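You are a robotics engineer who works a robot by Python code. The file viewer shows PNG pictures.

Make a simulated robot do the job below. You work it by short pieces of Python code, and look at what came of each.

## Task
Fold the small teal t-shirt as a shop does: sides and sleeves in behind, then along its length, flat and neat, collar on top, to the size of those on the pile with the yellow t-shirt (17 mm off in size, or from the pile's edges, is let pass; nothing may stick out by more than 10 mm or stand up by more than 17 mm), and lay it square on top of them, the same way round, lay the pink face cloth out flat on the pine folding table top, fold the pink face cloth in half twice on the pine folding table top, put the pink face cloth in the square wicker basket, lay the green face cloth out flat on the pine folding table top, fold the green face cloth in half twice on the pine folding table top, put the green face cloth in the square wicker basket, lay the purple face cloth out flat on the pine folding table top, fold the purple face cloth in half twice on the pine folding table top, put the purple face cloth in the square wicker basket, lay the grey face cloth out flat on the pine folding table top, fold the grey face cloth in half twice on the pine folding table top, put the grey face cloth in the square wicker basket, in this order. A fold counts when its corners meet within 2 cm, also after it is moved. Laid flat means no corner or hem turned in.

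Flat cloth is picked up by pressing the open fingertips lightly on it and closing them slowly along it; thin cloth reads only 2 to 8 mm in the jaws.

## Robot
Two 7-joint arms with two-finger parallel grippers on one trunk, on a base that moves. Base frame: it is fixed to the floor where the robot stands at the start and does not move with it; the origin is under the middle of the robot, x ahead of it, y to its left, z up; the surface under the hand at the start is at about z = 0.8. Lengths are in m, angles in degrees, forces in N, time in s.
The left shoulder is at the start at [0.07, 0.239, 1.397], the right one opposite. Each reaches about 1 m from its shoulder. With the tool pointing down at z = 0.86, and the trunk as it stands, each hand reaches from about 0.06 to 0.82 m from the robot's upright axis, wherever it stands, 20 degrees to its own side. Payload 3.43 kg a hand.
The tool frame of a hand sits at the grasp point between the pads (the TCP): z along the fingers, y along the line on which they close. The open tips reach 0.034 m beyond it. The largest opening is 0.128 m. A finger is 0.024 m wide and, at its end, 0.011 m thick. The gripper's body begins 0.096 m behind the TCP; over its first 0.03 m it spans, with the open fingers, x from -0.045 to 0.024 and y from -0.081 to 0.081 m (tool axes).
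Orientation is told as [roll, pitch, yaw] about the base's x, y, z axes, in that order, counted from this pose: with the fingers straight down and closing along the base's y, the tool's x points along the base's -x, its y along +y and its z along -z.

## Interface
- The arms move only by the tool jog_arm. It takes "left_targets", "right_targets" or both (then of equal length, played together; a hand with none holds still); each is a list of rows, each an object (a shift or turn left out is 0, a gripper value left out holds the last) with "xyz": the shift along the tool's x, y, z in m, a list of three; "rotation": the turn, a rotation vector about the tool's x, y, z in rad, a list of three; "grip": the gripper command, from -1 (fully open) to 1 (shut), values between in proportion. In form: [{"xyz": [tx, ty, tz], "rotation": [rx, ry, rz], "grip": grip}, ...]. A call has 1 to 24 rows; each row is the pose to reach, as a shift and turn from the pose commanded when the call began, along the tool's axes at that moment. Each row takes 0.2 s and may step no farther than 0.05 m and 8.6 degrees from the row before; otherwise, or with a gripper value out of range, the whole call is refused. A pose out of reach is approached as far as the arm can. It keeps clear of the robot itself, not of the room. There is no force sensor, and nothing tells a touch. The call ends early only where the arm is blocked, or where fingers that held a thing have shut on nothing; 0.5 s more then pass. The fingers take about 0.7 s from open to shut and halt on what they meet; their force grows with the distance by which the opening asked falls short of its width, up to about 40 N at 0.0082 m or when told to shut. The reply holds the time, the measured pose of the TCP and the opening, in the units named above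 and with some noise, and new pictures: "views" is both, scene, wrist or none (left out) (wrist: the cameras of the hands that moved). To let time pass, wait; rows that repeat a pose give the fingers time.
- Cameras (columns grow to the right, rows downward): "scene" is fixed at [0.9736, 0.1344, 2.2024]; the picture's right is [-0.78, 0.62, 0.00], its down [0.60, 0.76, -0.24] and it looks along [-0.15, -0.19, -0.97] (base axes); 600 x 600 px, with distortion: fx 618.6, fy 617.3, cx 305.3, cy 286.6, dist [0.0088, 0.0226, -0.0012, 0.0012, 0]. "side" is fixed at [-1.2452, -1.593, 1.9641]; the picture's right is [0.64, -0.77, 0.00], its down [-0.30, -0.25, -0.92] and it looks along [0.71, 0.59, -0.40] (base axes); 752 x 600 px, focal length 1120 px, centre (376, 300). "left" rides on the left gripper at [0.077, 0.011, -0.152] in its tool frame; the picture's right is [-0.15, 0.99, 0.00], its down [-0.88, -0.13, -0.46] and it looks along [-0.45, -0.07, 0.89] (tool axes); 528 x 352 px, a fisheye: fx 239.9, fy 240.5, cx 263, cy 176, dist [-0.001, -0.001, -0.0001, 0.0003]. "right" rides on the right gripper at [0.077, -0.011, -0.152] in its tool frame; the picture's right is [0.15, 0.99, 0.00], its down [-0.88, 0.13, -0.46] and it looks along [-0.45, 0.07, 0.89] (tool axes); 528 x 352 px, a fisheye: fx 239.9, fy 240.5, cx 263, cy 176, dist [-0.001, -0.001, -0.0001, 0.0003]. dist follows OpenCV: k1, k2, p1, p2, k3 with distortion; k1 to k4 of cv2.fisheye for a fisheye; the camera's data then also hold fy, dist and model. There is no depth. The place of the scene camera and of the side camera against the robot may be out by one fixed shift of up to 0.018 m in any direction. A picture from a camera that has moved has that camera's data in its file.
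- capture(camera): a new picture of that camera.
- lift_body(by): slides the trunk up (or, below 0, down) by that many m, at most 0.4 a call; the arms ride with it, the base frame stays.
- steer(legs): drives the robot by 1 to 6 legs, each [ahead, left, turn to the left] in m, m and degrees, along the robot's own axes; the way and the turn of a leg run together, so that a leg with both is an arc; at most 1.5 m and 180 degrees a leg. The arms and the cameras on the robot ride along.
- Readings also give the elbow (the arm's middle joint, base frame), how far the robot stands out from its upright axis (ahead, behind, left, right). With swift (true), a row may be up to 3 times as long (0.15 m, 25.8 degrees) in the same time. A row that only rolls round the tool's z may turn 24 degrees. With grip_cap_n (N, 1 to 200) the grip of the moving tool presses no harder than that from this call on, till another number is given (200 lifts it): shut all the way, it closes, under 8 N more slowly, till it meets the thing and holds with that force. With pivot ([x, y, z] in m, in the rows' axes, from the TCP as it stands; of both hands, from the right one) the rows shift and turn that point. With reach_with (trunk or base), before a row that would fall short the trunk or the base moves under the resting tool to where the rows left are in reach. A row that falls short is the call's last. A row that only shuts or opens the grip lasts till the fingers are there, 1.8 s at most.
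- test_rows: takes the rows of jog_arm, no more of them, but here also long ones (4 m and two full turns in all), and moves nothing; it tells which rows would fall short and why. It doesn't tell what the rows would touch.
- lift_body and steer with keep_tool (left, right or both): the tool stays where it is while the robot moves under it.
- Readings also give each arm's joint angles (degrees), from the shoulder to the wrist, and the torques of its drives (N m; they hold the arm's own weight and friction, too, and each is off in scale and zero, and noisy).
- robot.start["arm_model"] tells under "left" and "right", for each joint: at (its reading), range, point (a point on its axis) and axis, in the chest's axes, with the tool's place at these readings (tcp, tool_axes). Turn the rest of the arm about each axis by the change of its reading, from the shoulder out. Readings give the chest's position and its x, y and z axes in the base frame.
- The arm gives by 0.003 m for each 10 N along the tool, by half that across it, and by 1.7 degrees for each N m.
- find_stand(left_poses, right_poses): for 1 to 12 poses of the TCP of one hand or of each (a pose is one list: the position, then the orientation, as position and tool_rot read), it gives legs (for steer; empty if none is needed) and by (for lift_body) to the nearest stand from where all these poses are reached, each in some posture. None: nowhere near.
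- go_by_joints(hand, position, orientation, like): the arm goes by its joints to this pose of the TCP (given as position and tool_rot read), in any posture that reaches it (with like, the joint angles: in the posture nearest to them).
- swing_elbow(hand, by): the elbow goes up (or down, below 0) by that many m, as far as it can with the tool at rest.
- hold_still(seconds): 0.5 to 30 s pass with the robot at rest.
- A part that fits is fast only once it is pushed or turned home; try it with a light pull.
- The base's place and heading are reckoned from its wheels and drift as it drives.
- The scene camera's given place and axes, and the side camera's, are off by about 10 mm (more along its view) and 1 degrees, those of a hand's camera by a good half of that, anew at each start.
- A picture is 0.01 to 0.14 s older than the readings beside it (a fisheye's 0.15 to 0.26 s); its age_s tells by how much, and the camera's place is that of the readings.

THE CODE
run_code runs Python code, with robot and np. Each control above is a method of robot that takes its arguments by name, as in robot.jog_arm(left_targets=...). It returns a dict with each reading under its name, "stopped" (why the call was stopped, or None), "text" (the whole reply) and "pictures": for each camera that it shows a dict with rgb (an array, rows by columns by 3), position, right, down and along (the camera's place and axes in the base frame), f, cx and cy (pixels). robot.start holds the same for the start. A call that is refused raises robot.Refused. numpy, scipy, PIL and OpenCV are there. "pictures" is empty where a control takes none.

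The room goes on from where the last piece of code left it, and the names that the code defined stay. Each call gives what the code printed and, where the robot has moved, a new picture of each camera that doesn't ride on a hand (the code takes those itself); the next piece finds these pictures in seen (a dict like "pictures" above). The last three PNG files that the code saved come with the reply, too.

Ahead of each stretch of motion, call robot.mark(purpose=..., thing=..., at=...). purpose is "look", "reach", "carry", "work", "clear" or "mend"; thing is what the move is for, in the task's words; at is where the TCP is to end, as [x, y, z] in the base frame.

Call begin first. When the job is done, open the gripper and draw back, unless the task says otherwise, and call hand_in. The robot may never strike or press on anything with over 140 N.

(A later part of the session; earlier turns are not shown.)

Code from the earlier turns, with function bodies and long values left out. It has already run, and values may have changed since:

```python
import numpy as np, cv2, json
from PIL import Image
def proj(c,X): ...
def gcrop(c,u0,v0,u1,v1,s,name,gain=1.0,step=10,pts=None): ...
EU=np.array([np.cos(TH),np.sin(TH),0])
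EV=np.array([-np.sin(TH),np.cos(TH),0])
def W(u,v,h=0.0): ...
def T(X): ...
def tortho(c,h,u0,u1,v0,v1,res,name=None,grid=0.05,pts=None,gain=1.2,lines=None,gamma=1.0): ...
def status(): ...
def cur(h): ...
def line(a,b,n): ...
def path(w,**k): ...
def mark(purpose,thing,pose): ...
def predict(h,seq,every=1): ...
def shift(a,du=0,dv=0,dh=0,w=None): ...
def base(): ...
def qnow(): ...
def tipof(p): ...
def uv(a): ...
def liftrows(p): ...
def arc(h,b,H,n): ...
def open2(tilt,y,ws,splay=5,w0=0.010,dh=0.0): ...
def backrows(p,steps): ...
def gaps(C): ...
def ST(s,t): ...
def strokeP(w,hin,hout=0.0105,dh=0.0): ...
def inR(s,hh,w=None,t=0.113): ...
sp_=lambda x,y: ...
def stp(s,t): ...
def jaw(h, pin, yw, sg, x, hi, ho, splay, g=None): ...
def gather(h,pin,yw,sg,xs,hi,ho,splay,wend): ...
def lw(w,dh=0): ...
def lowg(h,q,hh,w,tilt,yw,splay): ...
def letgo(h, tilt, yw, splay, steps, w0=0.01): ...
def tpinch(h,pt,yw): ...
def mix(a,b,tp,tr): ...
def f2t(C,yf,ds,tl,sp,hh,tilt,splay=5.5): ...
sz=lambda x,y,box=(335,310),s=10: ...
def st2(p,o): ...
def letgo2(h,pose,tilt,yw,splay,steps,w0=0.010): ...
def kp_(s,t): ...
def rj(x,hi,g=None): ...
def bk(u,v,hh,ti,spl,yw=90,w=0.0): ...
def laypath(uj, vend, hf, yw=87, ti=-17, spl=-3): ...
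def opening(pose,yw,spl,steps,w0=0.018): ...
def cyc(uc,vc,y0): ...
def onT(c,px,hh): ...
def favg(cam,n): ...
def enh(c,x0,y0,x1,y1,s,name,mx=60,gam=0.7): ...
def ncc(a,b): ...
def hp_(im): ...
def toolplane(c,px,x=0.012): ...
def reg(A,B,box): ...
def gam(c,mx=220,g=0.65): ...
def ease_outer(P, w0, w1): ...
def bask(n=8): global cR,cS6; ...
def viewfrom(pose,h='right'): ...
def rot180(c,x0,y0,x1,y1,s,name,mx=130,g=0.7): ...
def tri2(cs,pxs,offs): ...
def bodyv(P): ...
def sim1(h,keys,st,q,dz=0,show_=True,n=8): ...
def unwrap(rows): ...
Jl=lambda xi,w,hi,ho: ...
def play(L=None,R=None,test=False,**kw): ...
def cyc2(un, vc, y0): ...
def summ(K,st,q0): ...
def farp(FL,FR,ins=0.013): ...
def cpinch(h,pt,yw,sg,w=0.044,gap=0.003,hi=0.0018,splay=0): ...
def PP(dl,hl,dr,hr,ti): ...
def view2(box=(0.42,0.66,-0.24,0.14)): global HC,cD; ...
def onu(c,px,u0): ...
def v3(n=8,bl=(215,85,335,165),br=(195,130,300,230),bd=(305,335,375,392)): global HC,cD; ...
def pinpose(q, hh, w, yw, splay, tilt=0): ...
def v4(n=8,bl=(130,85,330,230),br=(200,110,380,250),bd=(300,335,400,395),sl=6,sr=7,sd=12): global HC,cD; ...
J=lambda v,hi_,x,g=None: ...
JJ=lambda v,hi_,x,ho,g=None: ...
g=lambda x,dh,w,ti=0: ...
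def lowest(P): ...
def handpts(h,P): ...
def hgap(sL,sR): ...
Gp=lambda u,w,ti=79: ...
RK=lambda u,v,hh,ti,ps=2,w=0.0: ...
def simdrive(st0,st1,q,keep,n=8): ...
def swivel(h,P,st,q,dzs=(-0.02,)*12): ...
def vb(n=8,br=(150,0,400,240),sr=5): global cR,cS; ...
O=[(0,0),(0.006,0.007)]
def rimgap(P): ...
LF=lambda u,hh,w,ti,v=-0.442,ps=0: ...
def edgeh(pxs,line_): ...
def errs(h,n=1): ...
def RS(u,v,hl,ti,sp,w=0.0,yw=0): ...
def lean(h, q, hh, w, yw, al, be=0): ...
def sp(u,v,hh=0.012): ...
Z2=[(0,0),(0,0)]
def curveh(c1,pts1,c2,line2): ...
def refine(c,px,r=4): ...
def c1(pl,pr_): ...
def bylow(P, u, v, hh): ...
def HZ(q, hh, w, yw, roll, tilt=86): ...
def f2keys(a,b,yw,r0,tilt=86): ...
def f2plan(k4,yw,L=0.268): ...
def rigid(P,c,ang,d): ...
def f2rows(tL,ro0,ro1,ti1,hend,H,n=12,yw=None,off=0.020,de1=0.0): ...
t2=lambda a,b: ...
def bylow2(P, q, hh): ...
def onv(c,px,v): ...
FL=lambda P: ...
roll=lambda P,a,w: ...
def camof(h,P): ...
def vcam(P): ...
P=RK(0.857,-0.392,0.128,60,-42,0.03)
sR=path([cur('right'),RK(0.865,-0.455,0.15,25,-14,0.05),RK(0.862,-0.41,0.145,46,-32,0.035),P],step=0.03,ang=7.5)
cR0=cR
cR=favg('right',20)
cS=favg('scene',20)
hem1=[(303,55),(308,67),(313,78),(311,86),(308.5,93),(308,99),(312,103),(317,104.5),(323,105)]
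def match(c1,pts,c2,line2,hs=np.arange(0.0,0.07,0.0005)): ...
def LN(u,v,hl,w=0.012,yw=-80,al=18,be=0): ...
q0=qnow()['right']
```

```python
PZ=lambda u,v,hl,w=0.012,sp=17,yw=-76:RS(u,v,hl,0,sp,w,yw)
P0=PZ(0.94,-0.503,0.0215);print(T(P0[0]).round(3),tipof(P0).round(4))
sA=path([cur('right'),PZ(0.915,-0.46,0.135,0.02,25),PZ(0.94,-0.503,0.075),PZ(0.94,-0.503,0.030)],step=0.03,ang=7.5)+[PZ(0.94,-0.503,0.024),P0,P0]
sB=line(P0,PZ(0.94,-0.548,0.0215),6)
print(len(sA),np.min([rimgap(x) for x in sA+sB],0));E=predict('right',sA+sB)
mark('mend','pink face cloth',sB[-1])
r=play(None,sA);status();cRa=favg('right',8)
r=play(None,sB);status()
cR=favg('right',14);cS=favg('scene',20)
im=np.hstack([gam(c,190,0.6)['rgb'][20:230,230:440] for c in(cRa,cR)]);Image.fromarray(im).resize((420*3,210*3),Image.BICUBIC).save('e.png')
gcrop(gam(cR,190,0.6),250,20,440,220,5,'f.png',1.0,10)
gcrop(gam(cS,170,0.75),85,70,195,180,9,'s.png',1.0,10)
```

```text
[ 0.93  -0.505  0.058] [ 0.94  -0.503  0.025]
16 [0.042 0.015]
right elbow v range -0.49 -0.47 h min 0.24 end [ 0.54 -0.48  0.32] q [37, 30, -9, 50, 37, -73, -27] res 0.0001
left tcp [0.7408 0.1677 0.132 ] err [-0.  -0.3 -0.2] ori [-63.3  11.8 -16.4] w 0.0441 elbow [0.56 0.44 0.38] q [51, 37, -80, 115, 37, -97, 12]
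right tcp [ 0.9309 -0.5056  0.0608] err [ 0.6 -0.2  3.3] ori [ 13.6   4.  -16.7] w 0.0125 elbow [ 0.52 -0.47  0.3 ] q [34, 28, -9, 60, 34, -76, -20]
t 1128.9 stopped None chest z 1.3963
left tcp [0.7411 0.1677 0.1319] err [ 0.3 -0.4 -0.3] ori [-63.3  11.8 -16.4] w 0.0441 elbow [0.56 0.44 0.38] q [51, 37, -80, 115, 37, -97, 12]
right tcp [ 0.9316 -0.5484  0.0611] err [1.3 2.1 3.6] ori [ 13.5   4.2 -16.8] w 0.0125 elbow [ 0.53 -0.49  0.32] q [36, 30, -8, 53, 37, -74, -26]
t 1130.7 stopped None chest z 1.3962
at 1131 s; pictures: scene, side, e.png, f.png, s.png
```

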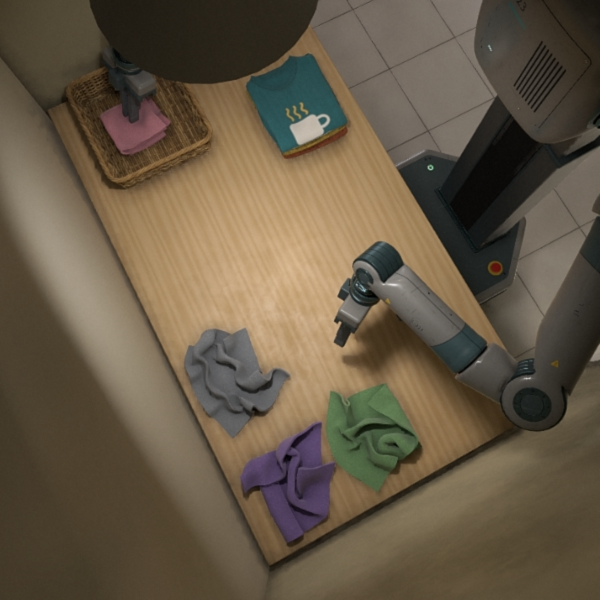

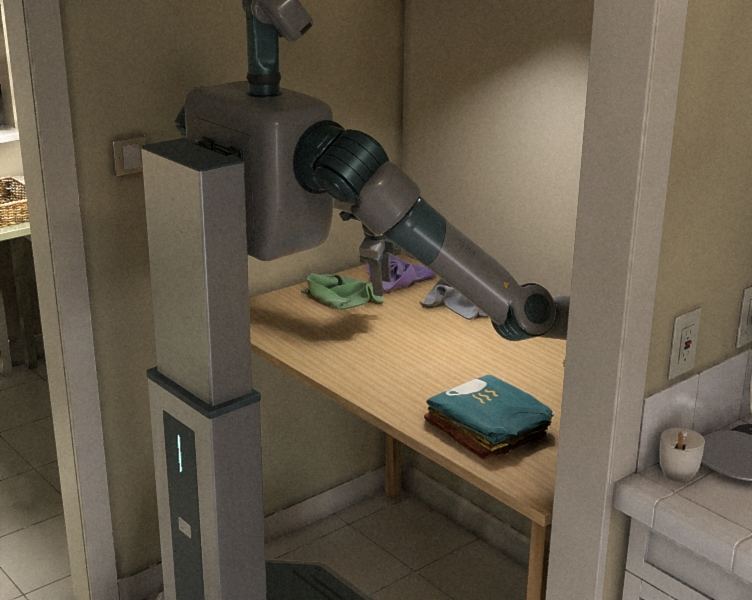

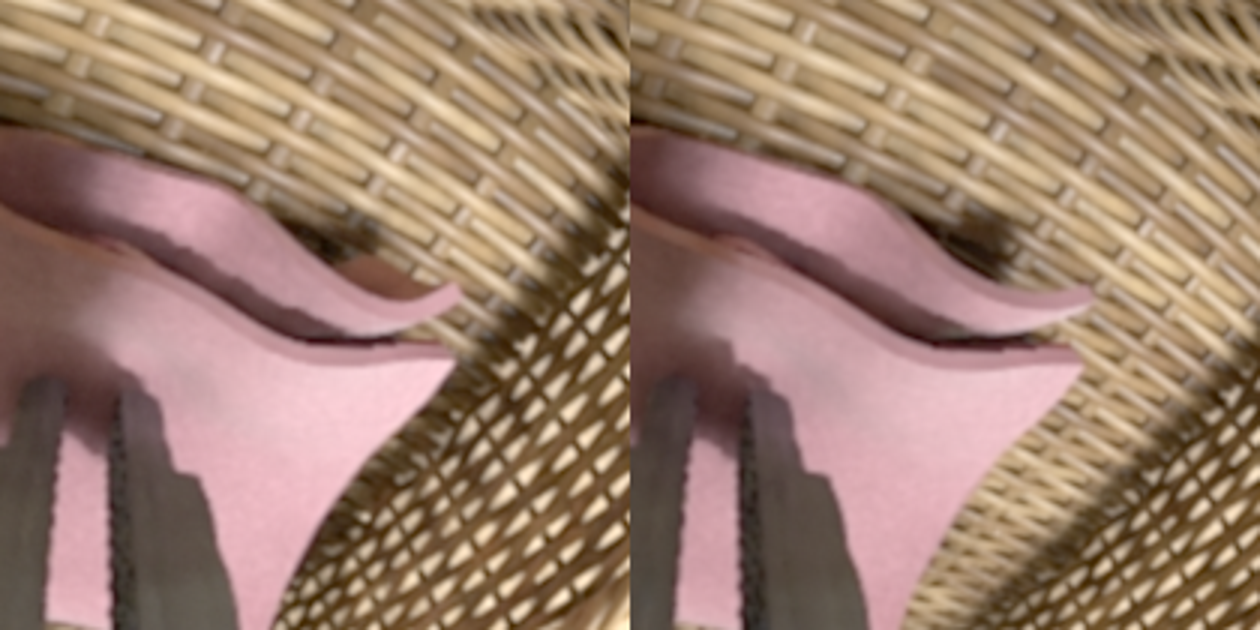

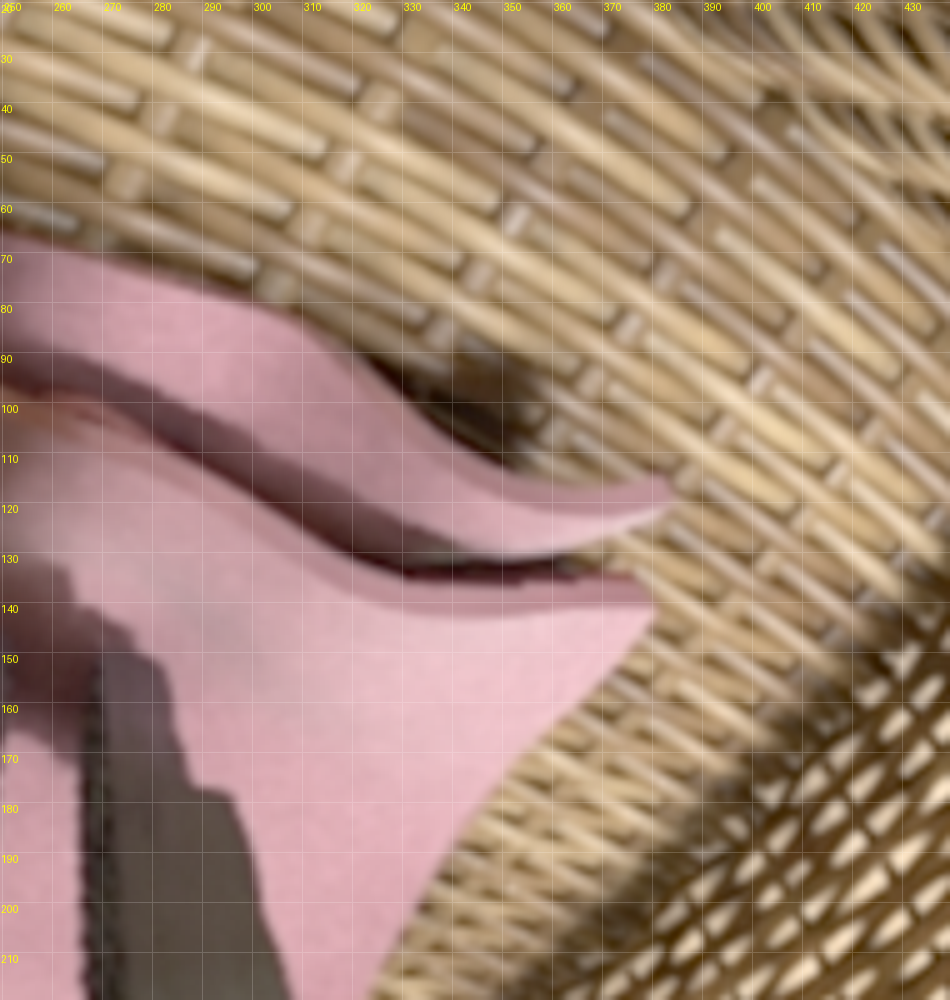

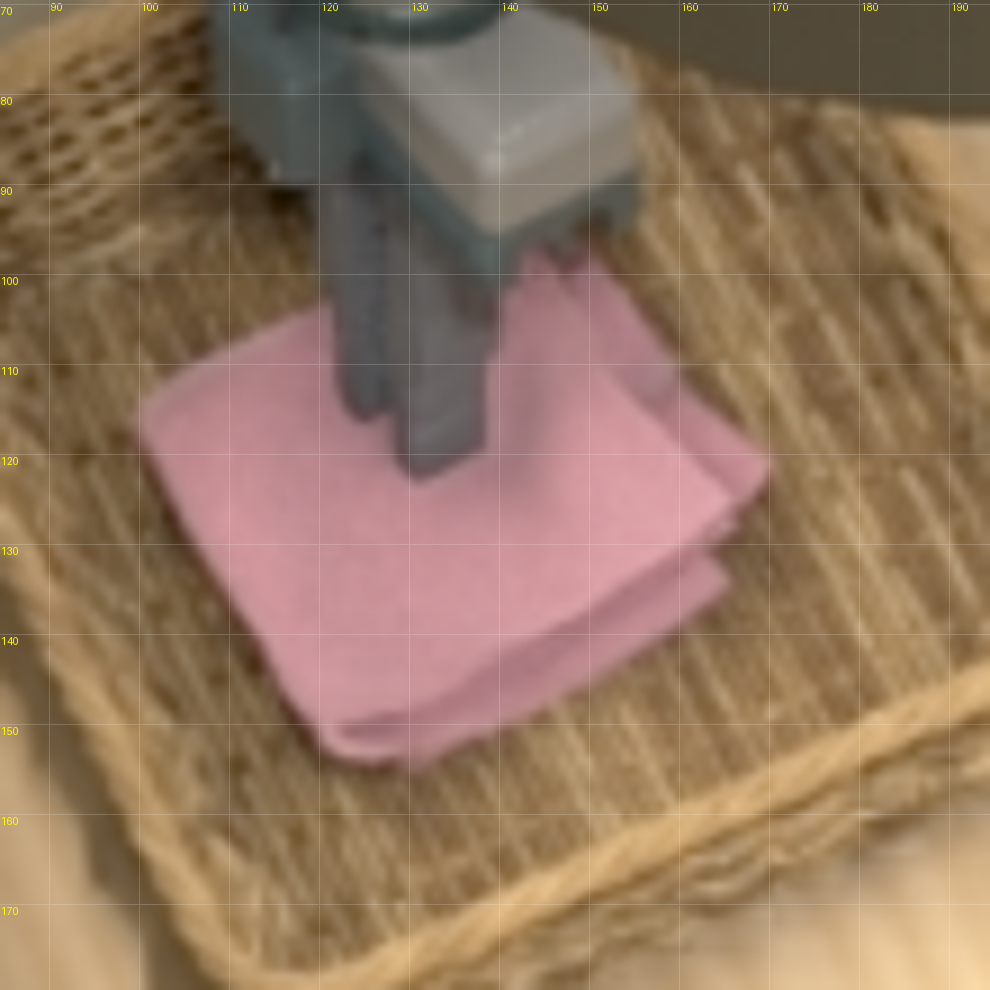

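```python
for nm,a,b in[('323,105',(0.8763,-0.4619,0.008),(0.8704,-0.4583,0.015)),('322,113',(0.8819,-0.4536,0.008),(0.8758,-0.4503,0.015))]:
    a=np.array(a);b=np.array(b)
    print(nm,[(hh,proj(cRa,W(*(a+(b-a)*(hh-0.008)/0.007)))[0].round(0).tolist()) for hh in(0.008,0.012,0.016,0.02,0.025,0.03,0.035,0.04)])
print('now k1',tri2([cR,cS],[(384,119),(169.8,121.3)],O),'k4',tri2([cR,cS],[(380,140),(165.5,125)],O),'k3',tri2([cR,cS],[(376,135),(166,127.5)],O))
print('k2',[ (onT(cS,(165.3,134),hh)-np.array([*O[1],0])).round(4) for hh in(0.015,0.022)])
gcrop(gam(cRa,170,0.55),300,70,400,160,11,'e.png',1.0,5)
gcrop(gam(cR,170,0.55),300,70,400,160,11,'f.png',1.0,5)
print(errs() if 'errs' in globals() else '')
```

```text
323,105 [(0.008, [342.0, 105.0]), (0.012, [347.0, 105.0]), (0.016, [353.0, 105.0]), (0.02, [359.0, 105.0]), (0.025, [367.0, 106.0]), (0.03, [376.0, 106.0]), (0.035, [384.0, 107.0]), (0.04, [393.0, 107.0])]
322,113 [(0.008, [346.0, 115.0]), (0.012, [352.0, 115.0]), (0.016, [358.0, 115.0]), (0.02, [364.0, 115.0]), (0.025, [371.0, 116.0]), (0.03, [379.0, 116.0]), (0.035, [388.0, 116.0]), (0.04, [396.0, 117.0])]
now k1 (array([ 0.8609, -0.4873,  0.0394]), [0.0001, 0.0001]) k4 (array([ 0.8745, -0.4813,  0.0429]), [0.0, 0.0]) k3 (array([ 0.876 , -0.48  ,  0.0339]), [0.0001, 0.0001])
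k2 [array([ 0.8841, -0.4758,  0.015 ]), array([ 0.8844, -0.4719,  0.022 ])]
Traceback (most recent call last):
  File "code565", line 8, in <module>
    print(errs() if 'errs' in globals() else '')
          ~~~~^^
TypeError: errs() missing 1 required positional argument: 'h'
at 1131 s; pictures: e.png, f.png
```

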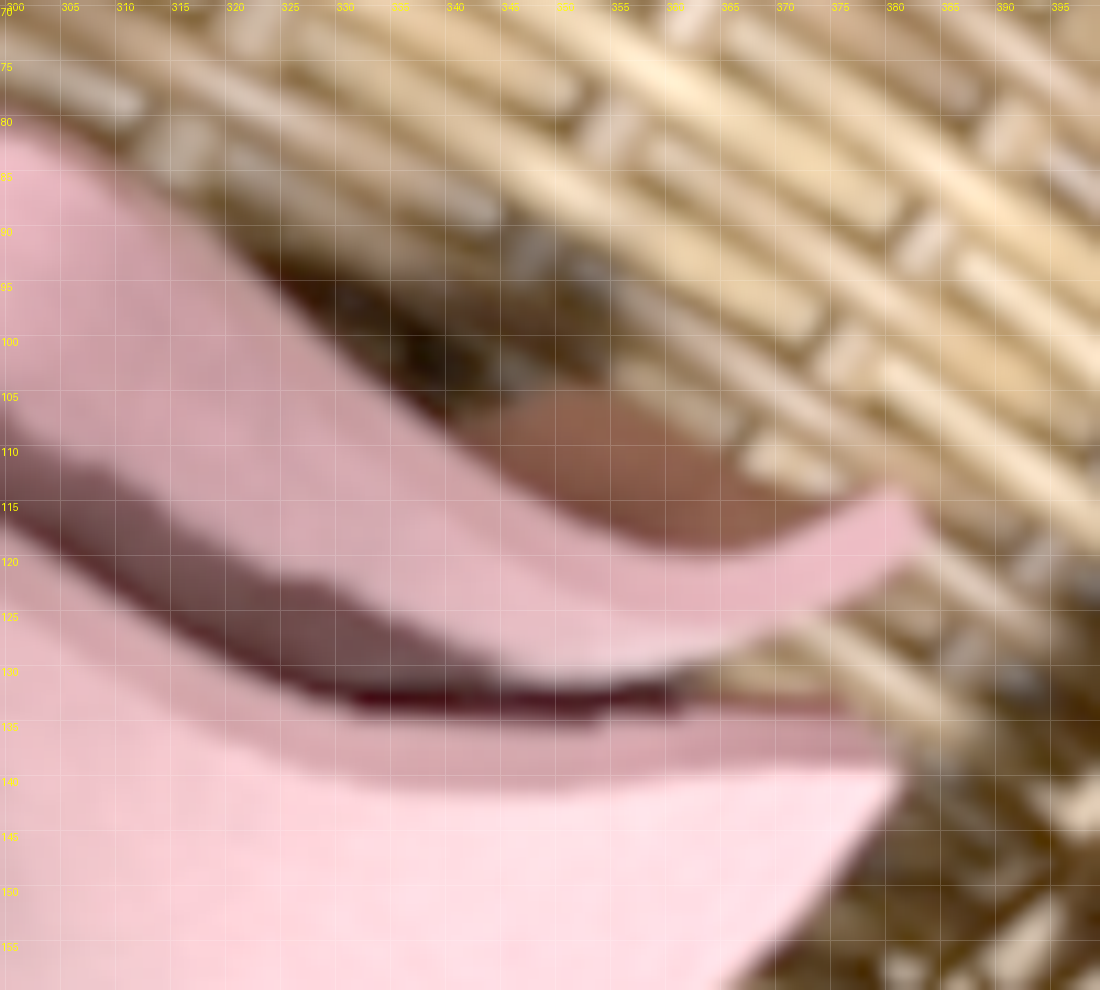

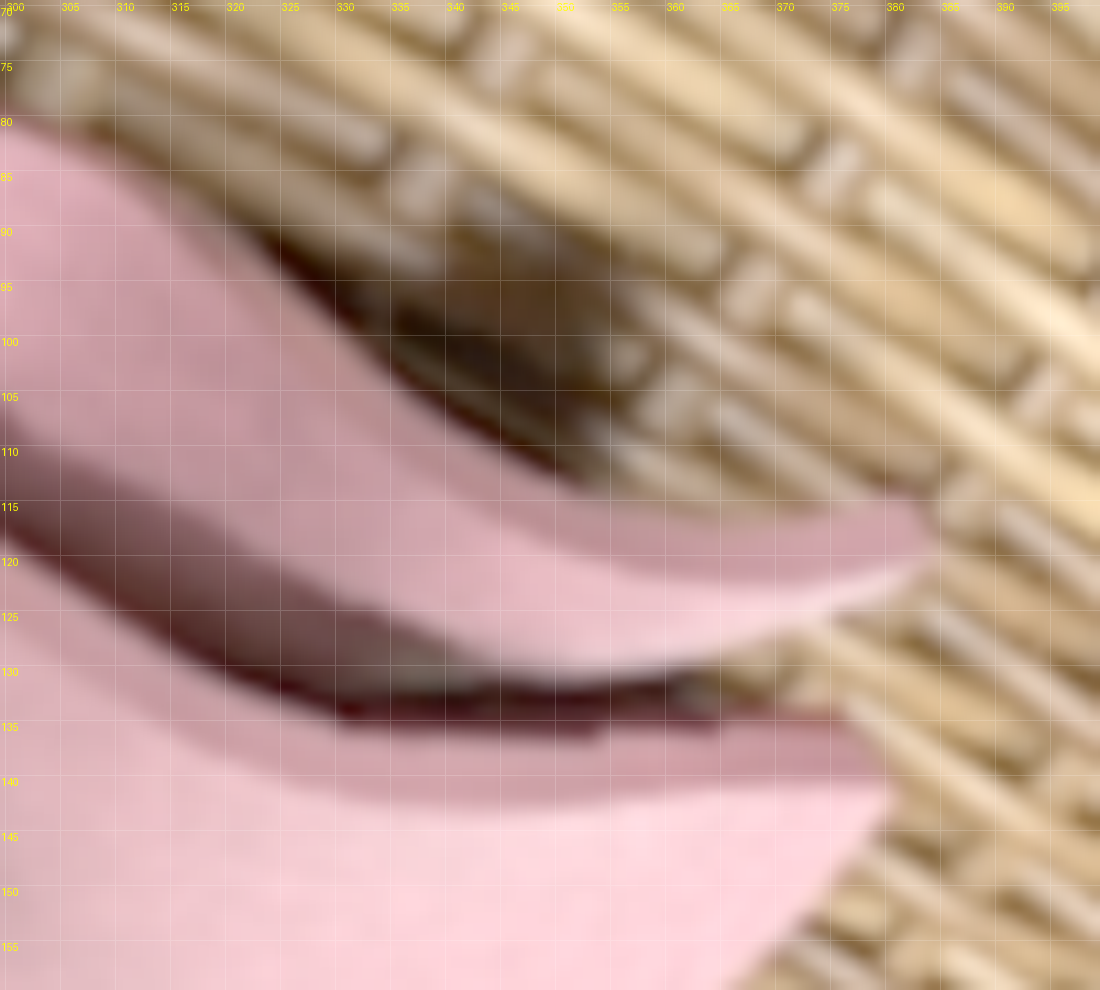

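```python
cS=favg('scene',60)
c2=dict(cS);c2['position']=cS['position']-EU*O[1][0]-EV*O[1][1]
c3=gam(c2,165,1.0)
tortho(c3,0.02,0.84,1.04,-0.56,-0.43,0.00018,'a.png',grid=0.01,gain=1.0)
gcrop(gam(cS,165,1.1),110,110,175,165,17,'s.png',1.0,5)
Image.fromarray(gam(cR,190,0.6)['rgb']).resize((1056,704),Image.BICUBIC).save('f.png')
```

```text
at 1131 s; pictures: a.png, s.png, f.png
```

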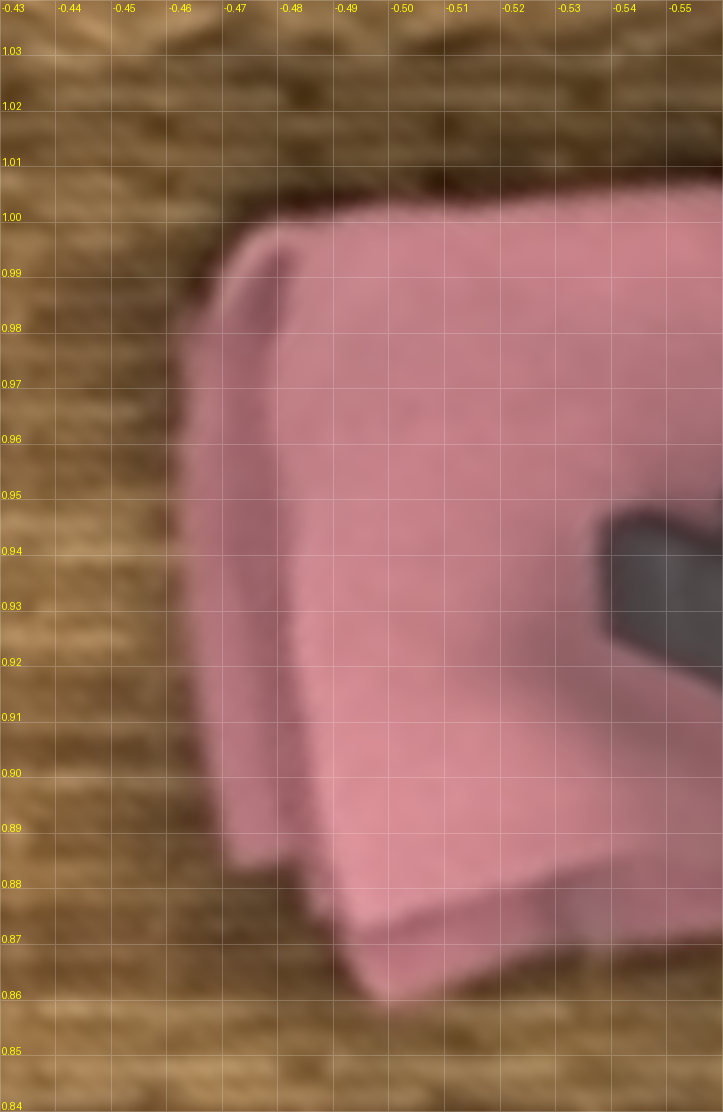

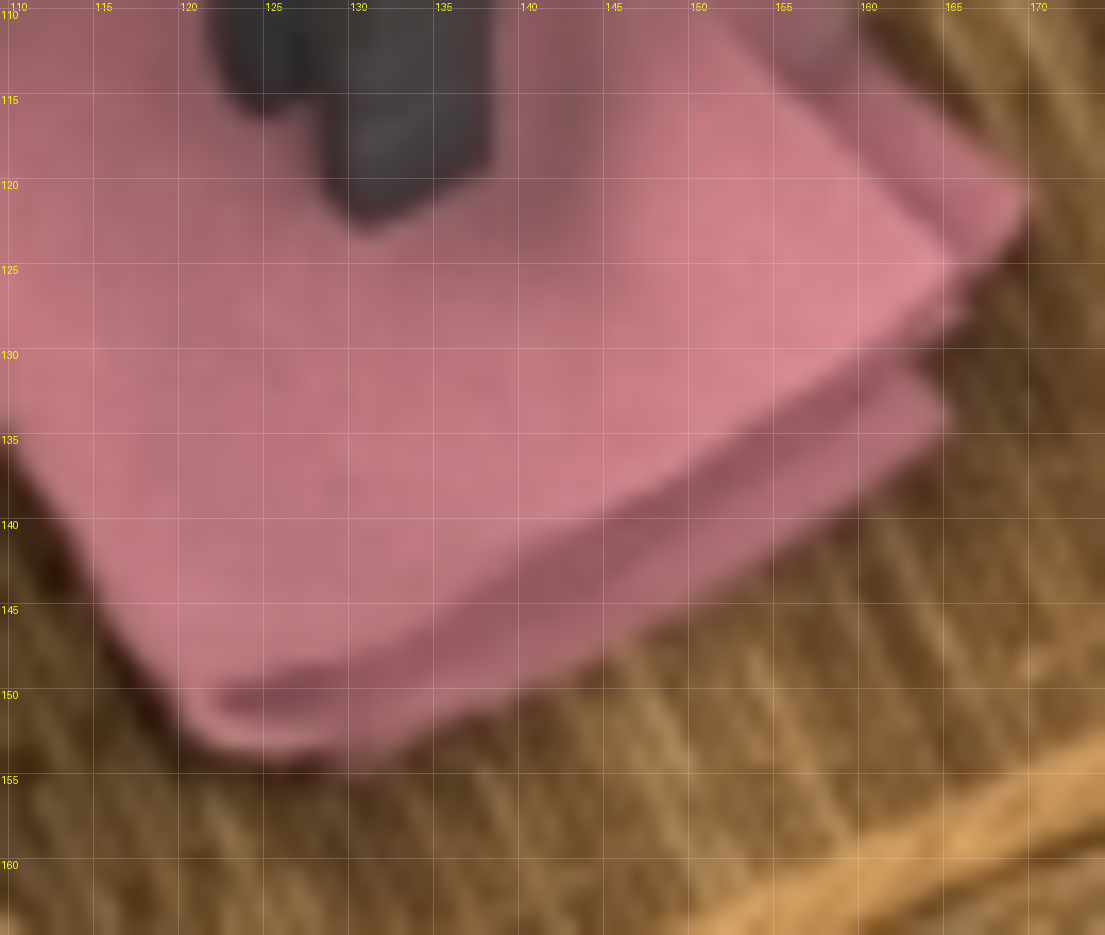

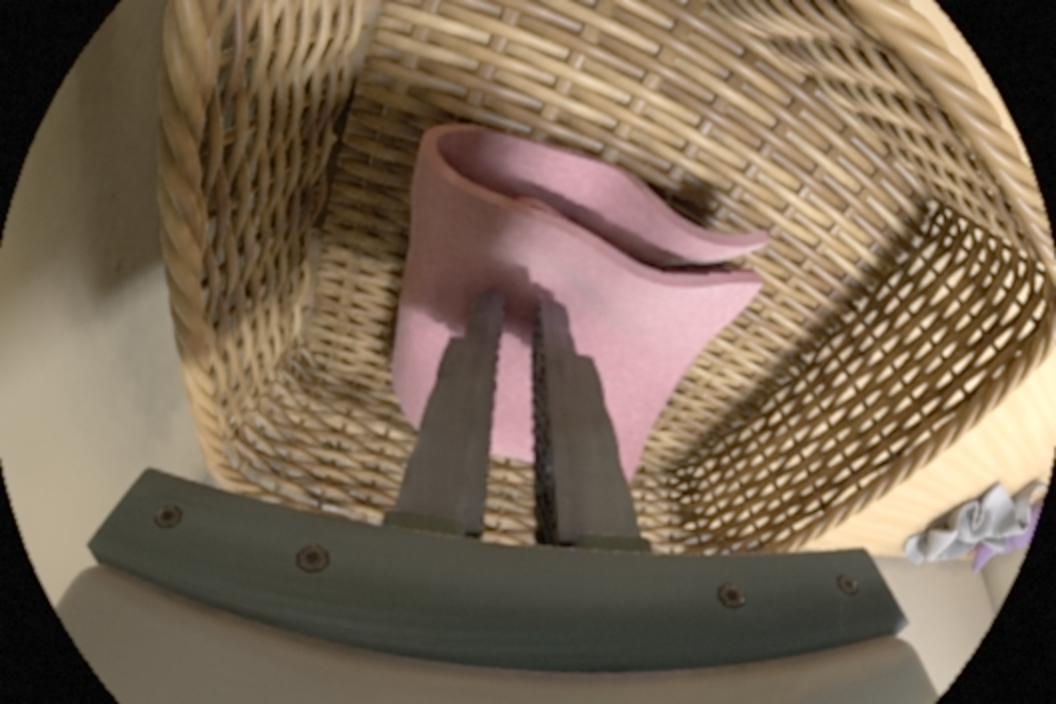

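```python
P1=PZ(0.94,-0.548,0.0232);P2=PZ(0.895,-0.560,0.0232)
sB=line(P1,P2,7);print(np.min([rimgap(x) for x in sB],0))
cRa=cR
r=play(None,sB);status()
cR=favg('right',14);cS=favg('scene',40)
im=np.hstack([gam(c,190,0.6)['rgb'][50:200,270:420] for c in(cRa,cR)]);Image.fromarray(im).resize((300*4,150*4),Image.BICUBIC).save('e.png')
def bortho(cS,box,name='a.png',hh=0.02,res=0.0002):
    c2=dict(cS);c2['position']=cS['position']-EU*O[1][0]-EV*O[1][1];tortho(gam(c2,165,0.9),hh,*box,res,name,grid=0.01,gain=1.0)
bortho(cS,(0.79,1.0,-0.63,-0.44))
```

```text
[0.065 0.113]
left tcp [0.7409 0.1675 0.1321] err [ 0.1 -0.6 -0.1] ori [-63.3  11.8 -16.4] w 0.0441 elbow [0.56 0.44 0.38] q [51, 37, -80, 115, 37, -97, 12]
right tcp [ 0.8873 -0.5622  0.0616] err [1.9 0.2 2.4] ori [ 13.5   4.  -17. ] w 0.0125 elbow [ 0.48 -0.51  0.3 ] q [28, 33, -6, 64, 39, -77, -24]
t 1132.6 stopped None chest z 1.3962
at 1133 s; pictures: scene, side, e.png, a.png
```

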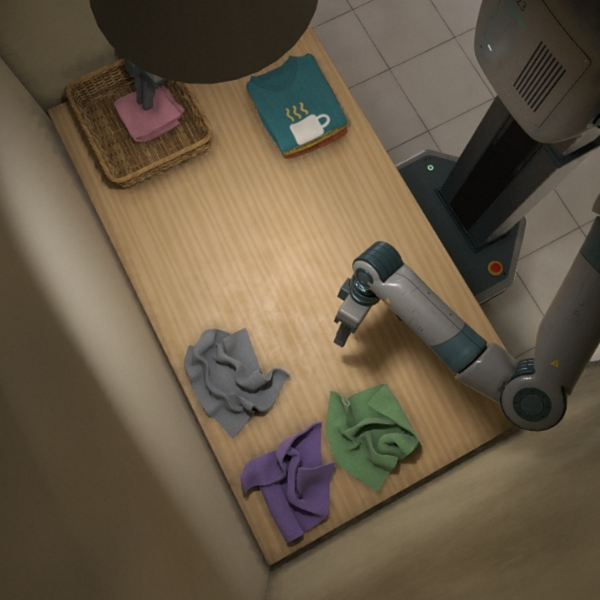

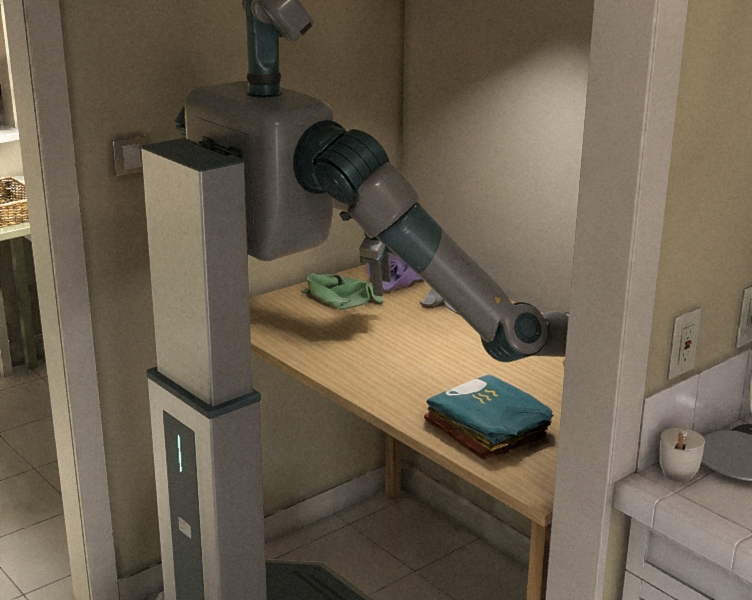

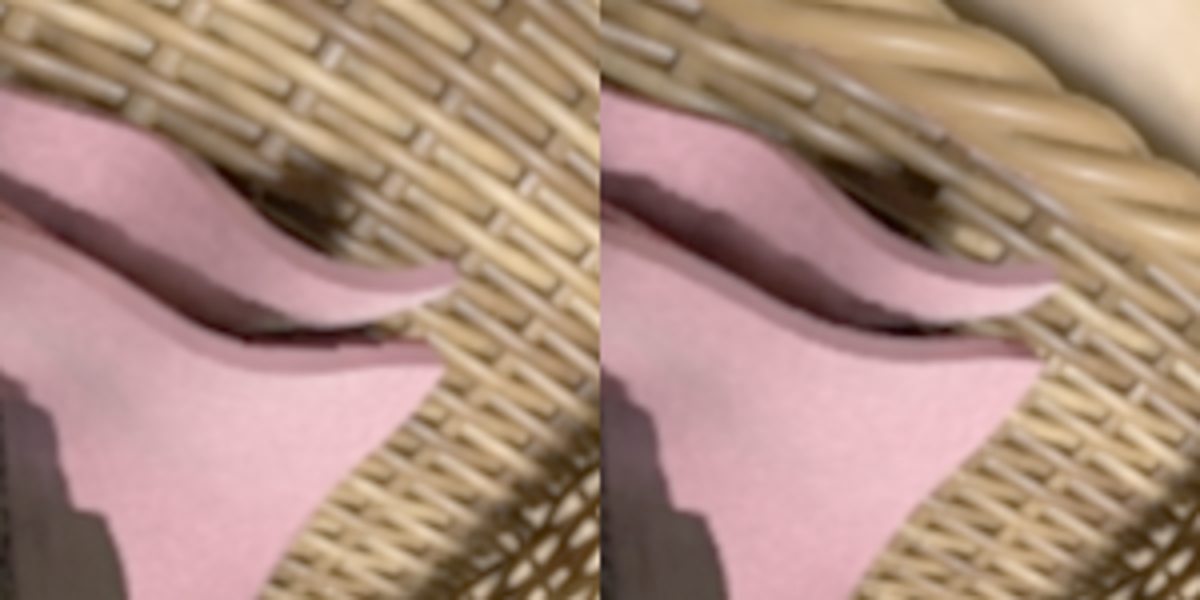

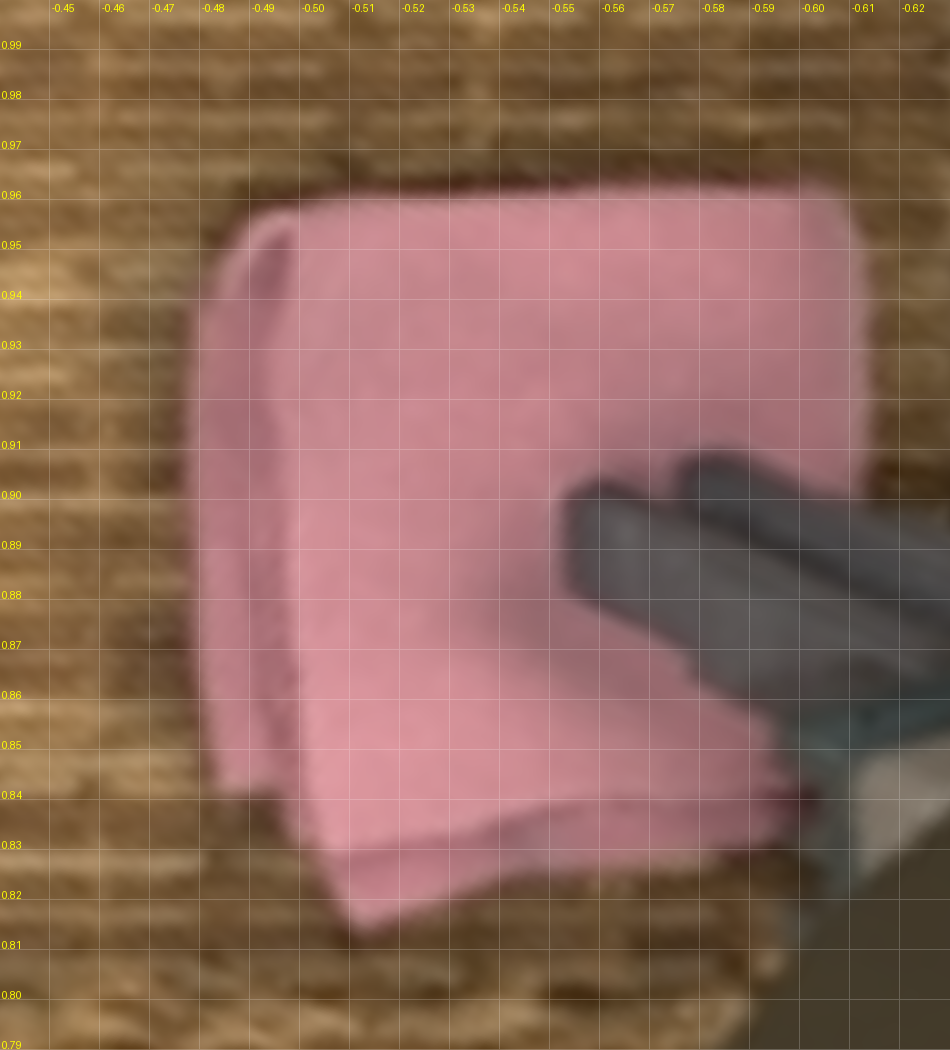

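```python
P3=PZ(0.956,-0.530,0.0232)
sB=path([cur('right'),P3],step=0.012)
k1n=np.array([0.816+0.061,-0.499+0.030]);print(k1n)
vg=k1n[1]-0.036
Q=LF(0.868,0.075,0.06,22,vg,0)
sC=path([P3,shift(P3,dh=0.035),mix(shift(P3,dh=0.07),shift(Q,dh=0.02),0.5,0.5),Q],step=0.025,ang=7.5)
print(len(sB),len(sC),np.min([rimgap(x) for x in sB+sC],0));E=predict('right',sB+sC)
mark('mend','pink face cloth',Q)
r=play(None,sB);cRa=favg('right',8)
r=play(None,sC);status()
cR=favg('right',14);cS=favg('scene',30)
gcrop(gam(cR,190,0.6),140,30,340,230,5,'f.png',1.0,10)
gcrop(gam(cS,165,0.8),90,90,185,175,11,'s.png',1.0,10)
```

```text
[ 0.877 -0.469]
7 13 [0.059 0.098]
right elbow v range -0.56 -0.47 h min 0.3 end [ 0.46 -0.56  0.33] q [27, 43, -24, 83, 43, -74, -76] res 0.0001
left tcp [0.7412 0.1671 0.132 ] err [ 0.4 -0.9 -0.2] ori [-63.4  11.9 -16.3] w 0.0441 elbow [0.56 0.44 0.38] q [51, 37, -80, 115, 37, -97, 12]
right tcp [ 0.8829 -0.5056  0.1182] err [-0.2 -0.6  0.4] ori [ 90.2  -0.1 -22. ] w 0.0609 elbow [ 0.46 -0.56  0.33] q [27, 43, -24, 85, 43, -75, -76]
t 1137.7 stopped None chest z 1.3962
at 1138 s; pictures: scene, side, f.png, s.png
```

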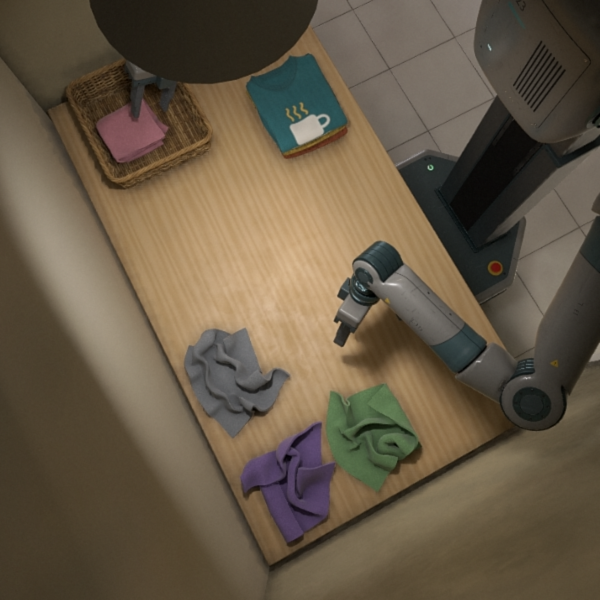

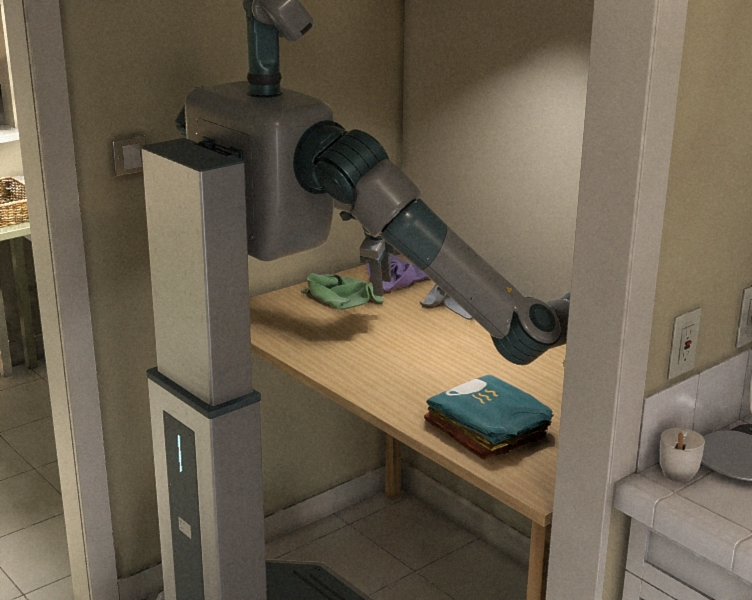

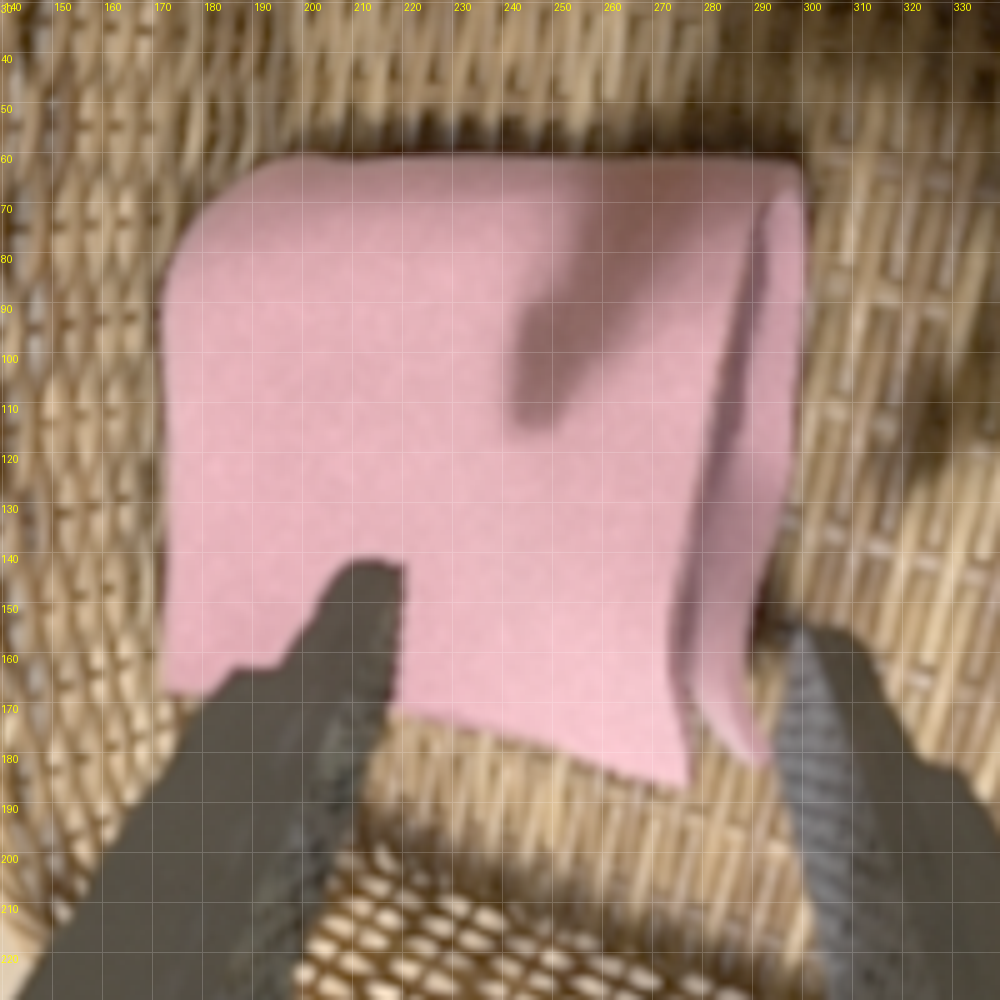

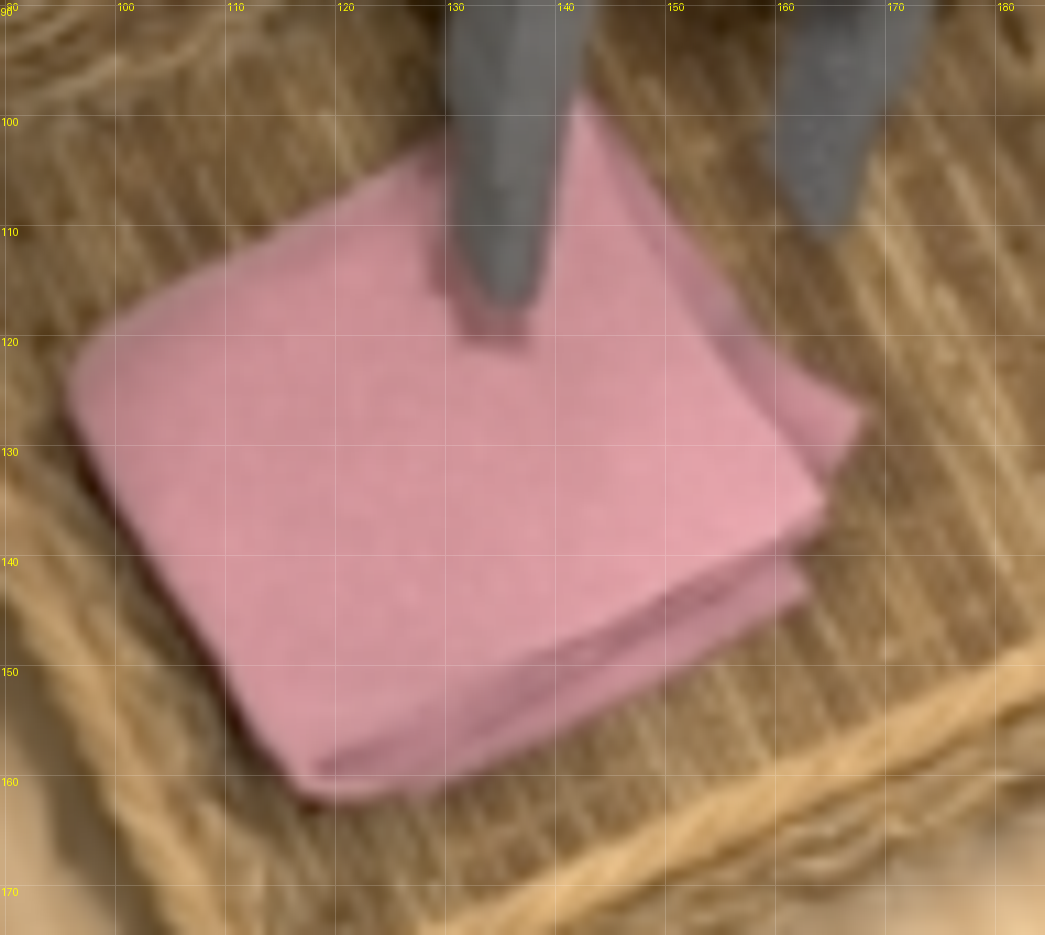

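```python
print('k1',tri2([cR,cS],[(292.5,182),(168.3,127)],O),'k4',tri2([cR,cS],[(277.5,187.5),(164.5,134.5)],O))
print('k2',[ (onT(cS,(163,143),hh)-np.array([*O[1],0])).round(4) for hh in(0.015,0.022)])
gcrop(gam(cRa,175,0.55),250,50,410,170,7,'e.png',1.0,10)
hemA=None
```

```text
k1 (array([ 0.8711, -0.4755,  0.0395]), [0.0004, 0.0004]) k4 (array([ 0.8865, -0.463 ,  0.0372]), [0.0006, 0.0006])
k2 [array([ 0.8993, -0.4568,  0.015 ]), array([ 0.8994, -0.453 ,  0.022 ])]
at 1138 s; pictures: e.png
```

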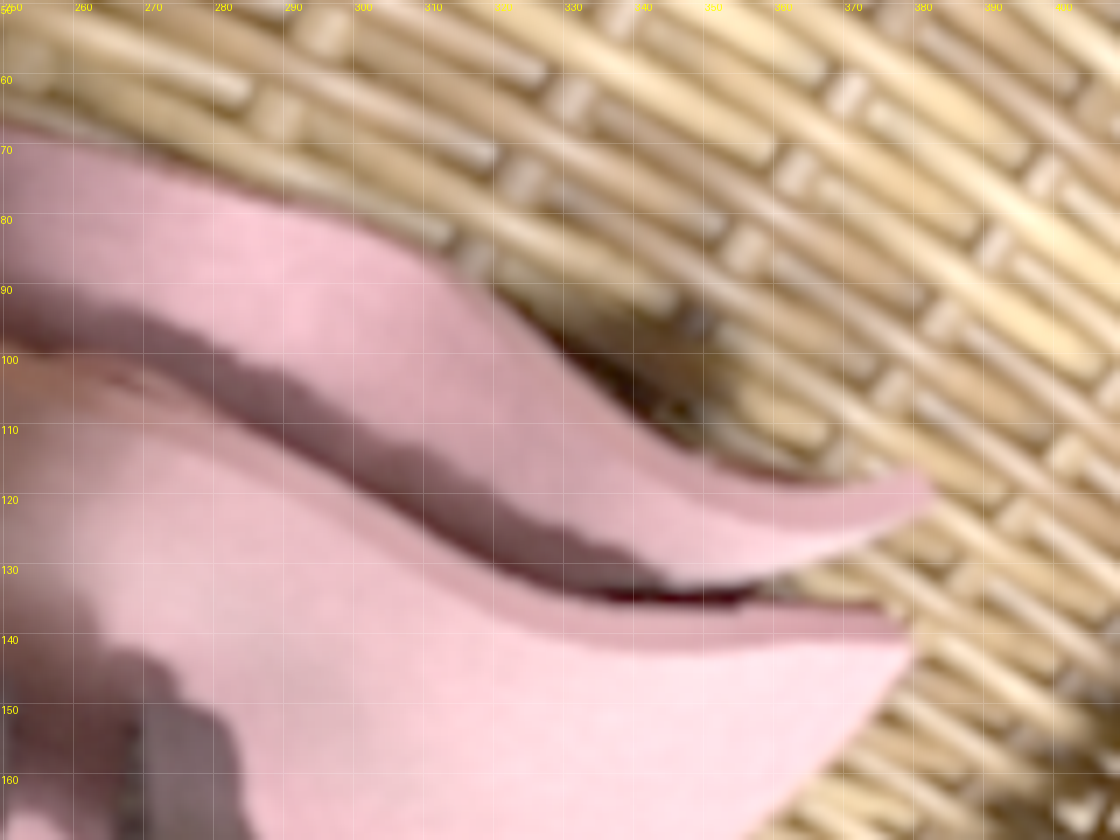

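```python
cSo=dict(cS);cSo['position']=cS['position']-EU*O[1][0]-EV*O[1][1]
print('with earlier right view (pinned)')
match(cR,[(300.3,80),(300,100),(298.3,122),(296,133),(293,143),(290.5,153),(289.5,163),(290.5,172),(293,180)],cRa,[(250,68),(280,76),(300,82),(315,90),(330,103),(342,114),(352,119),(362,121),(372,120),(380,118)])
print('top hem')
match(cR,[(290,78),(286,100),(280,122),(276,140),(273.5,158),(275,172),(277.5,186)],cRa,[(250,103),(270,107),(290,116),(310,130),(325,139),(345,142),(379,141)])
```

```text
with earlier right view (pinned)
(300.3, 80) [ 0.8936 -0.5717  0.    ] [242.  60.] 11.3
(300, 100) [ 0.8798 -0.5568  0.0485] [266.1  72.4] 0.3
(298.3, 122) [ 0.8776 -0.5371  0.0465] [300.3  82. ] 0.3
(296, 133) [ 0.8759 -0.5291  0.055 ] [316.5  91.4] 0.1
(293, 143) [ 0.8738 -0.5243  0.0695] [331.3 104. ] 0.2
(290.5, 153) [ 0.874  -0.5155  0.0695] [345.7 111.8] 3.6
(289.5, 163) [ 0.873  -0.5067  0.0695] [360.3 117.4] 3.2
(290.5, 172) [ 0.8706 -0.4989  0.069 ] [373.8 119.5] 0.1
(293, 180) [ 0.8687 -0.4868  0.0575] [384.4 115.6] 5.0
top hem
(290, 78) [ 0.8916 -0.5737  0.05  ] [228.9  80.9] 30.6
(286, 100) [ 0.8863 -0.5569  0.0695] [258.9  98.6] 6.1
(280, 122) [ 0.8878 -0.5384  0.0695] [292.7 115.1] 2.3
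(276, 140) [ 0.8882 -0.5228  0.0695] [319.2 127.5] 6.9
(273.5, 158) [ 0.8874 -0.5068  0.0695] [345.  137.8] 4.2
(275, 172) [ 0.8837 -0.4947  0.0695] [365.7 141.1] 0.8
(277.5, 186) [ 0.8817 -0.4755  0.057 ] [384.3 138.7] 5.7
at 1138 s; pictures: none, as the robot has not moved
```

```python
vg=-0.510
sR=[LF(*x,vg,0) for x in[(0.864,0.058,0.060,22),(0.862,0.035,0.060,22),(0.864,0.019,0.060,23),(0.869,0.0150,0.060,24),(0.878,0.0152,0.060,27),(0.887,0.016,0.060,29),(0.895,0.017,0.059,31)]]
print([rimgap(P)[0] for P in sR],[lowest(P)[2].round(4) for P in sR])
r=play(None,sR);status()
cR=favg('right',14);cS=favg('scene',30)
gcrop(gam(cR,190,0.55),180,30,360,230,5,'f.png',1.0,10)
gcrop(gam(cS,165,0.8),90,90,185,175,11,'s.png',1.0,10)
```

```text
[0.049, 0.039, 0.031, 0.024, 0.018, 0.015, 0.013] [np.float64(0.0539), np.float64(0.0309), np.float64(0.0147), np.float64(0.0105), np.float64(0.0102), np.float64(0.0107), np.float64(0.0113)]
left tcp [0.7412 0.1671 0.132 ] err [ 0.4 -0.9 -0.2] ori [-63.4  11.9 -16.3] w 0.0441 elbow [0.56 0.44 0.38] q [51, 37, -80, 115, 37, -97, 12]
right tcp [ 0.9026 -0.5106  0.0618] err [-0.2 -0.6  0.5] ori [ 90.1   0.2 -30.9] w 0.058 elbow [ 0.44 -0.54  0.3 ] q [22, 40, -23, 78, 39, -58, -79]
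t 1139.7 stopped None chest z 1.3962
at 1140 s; pictures: scene, side, f.png, s.png
```

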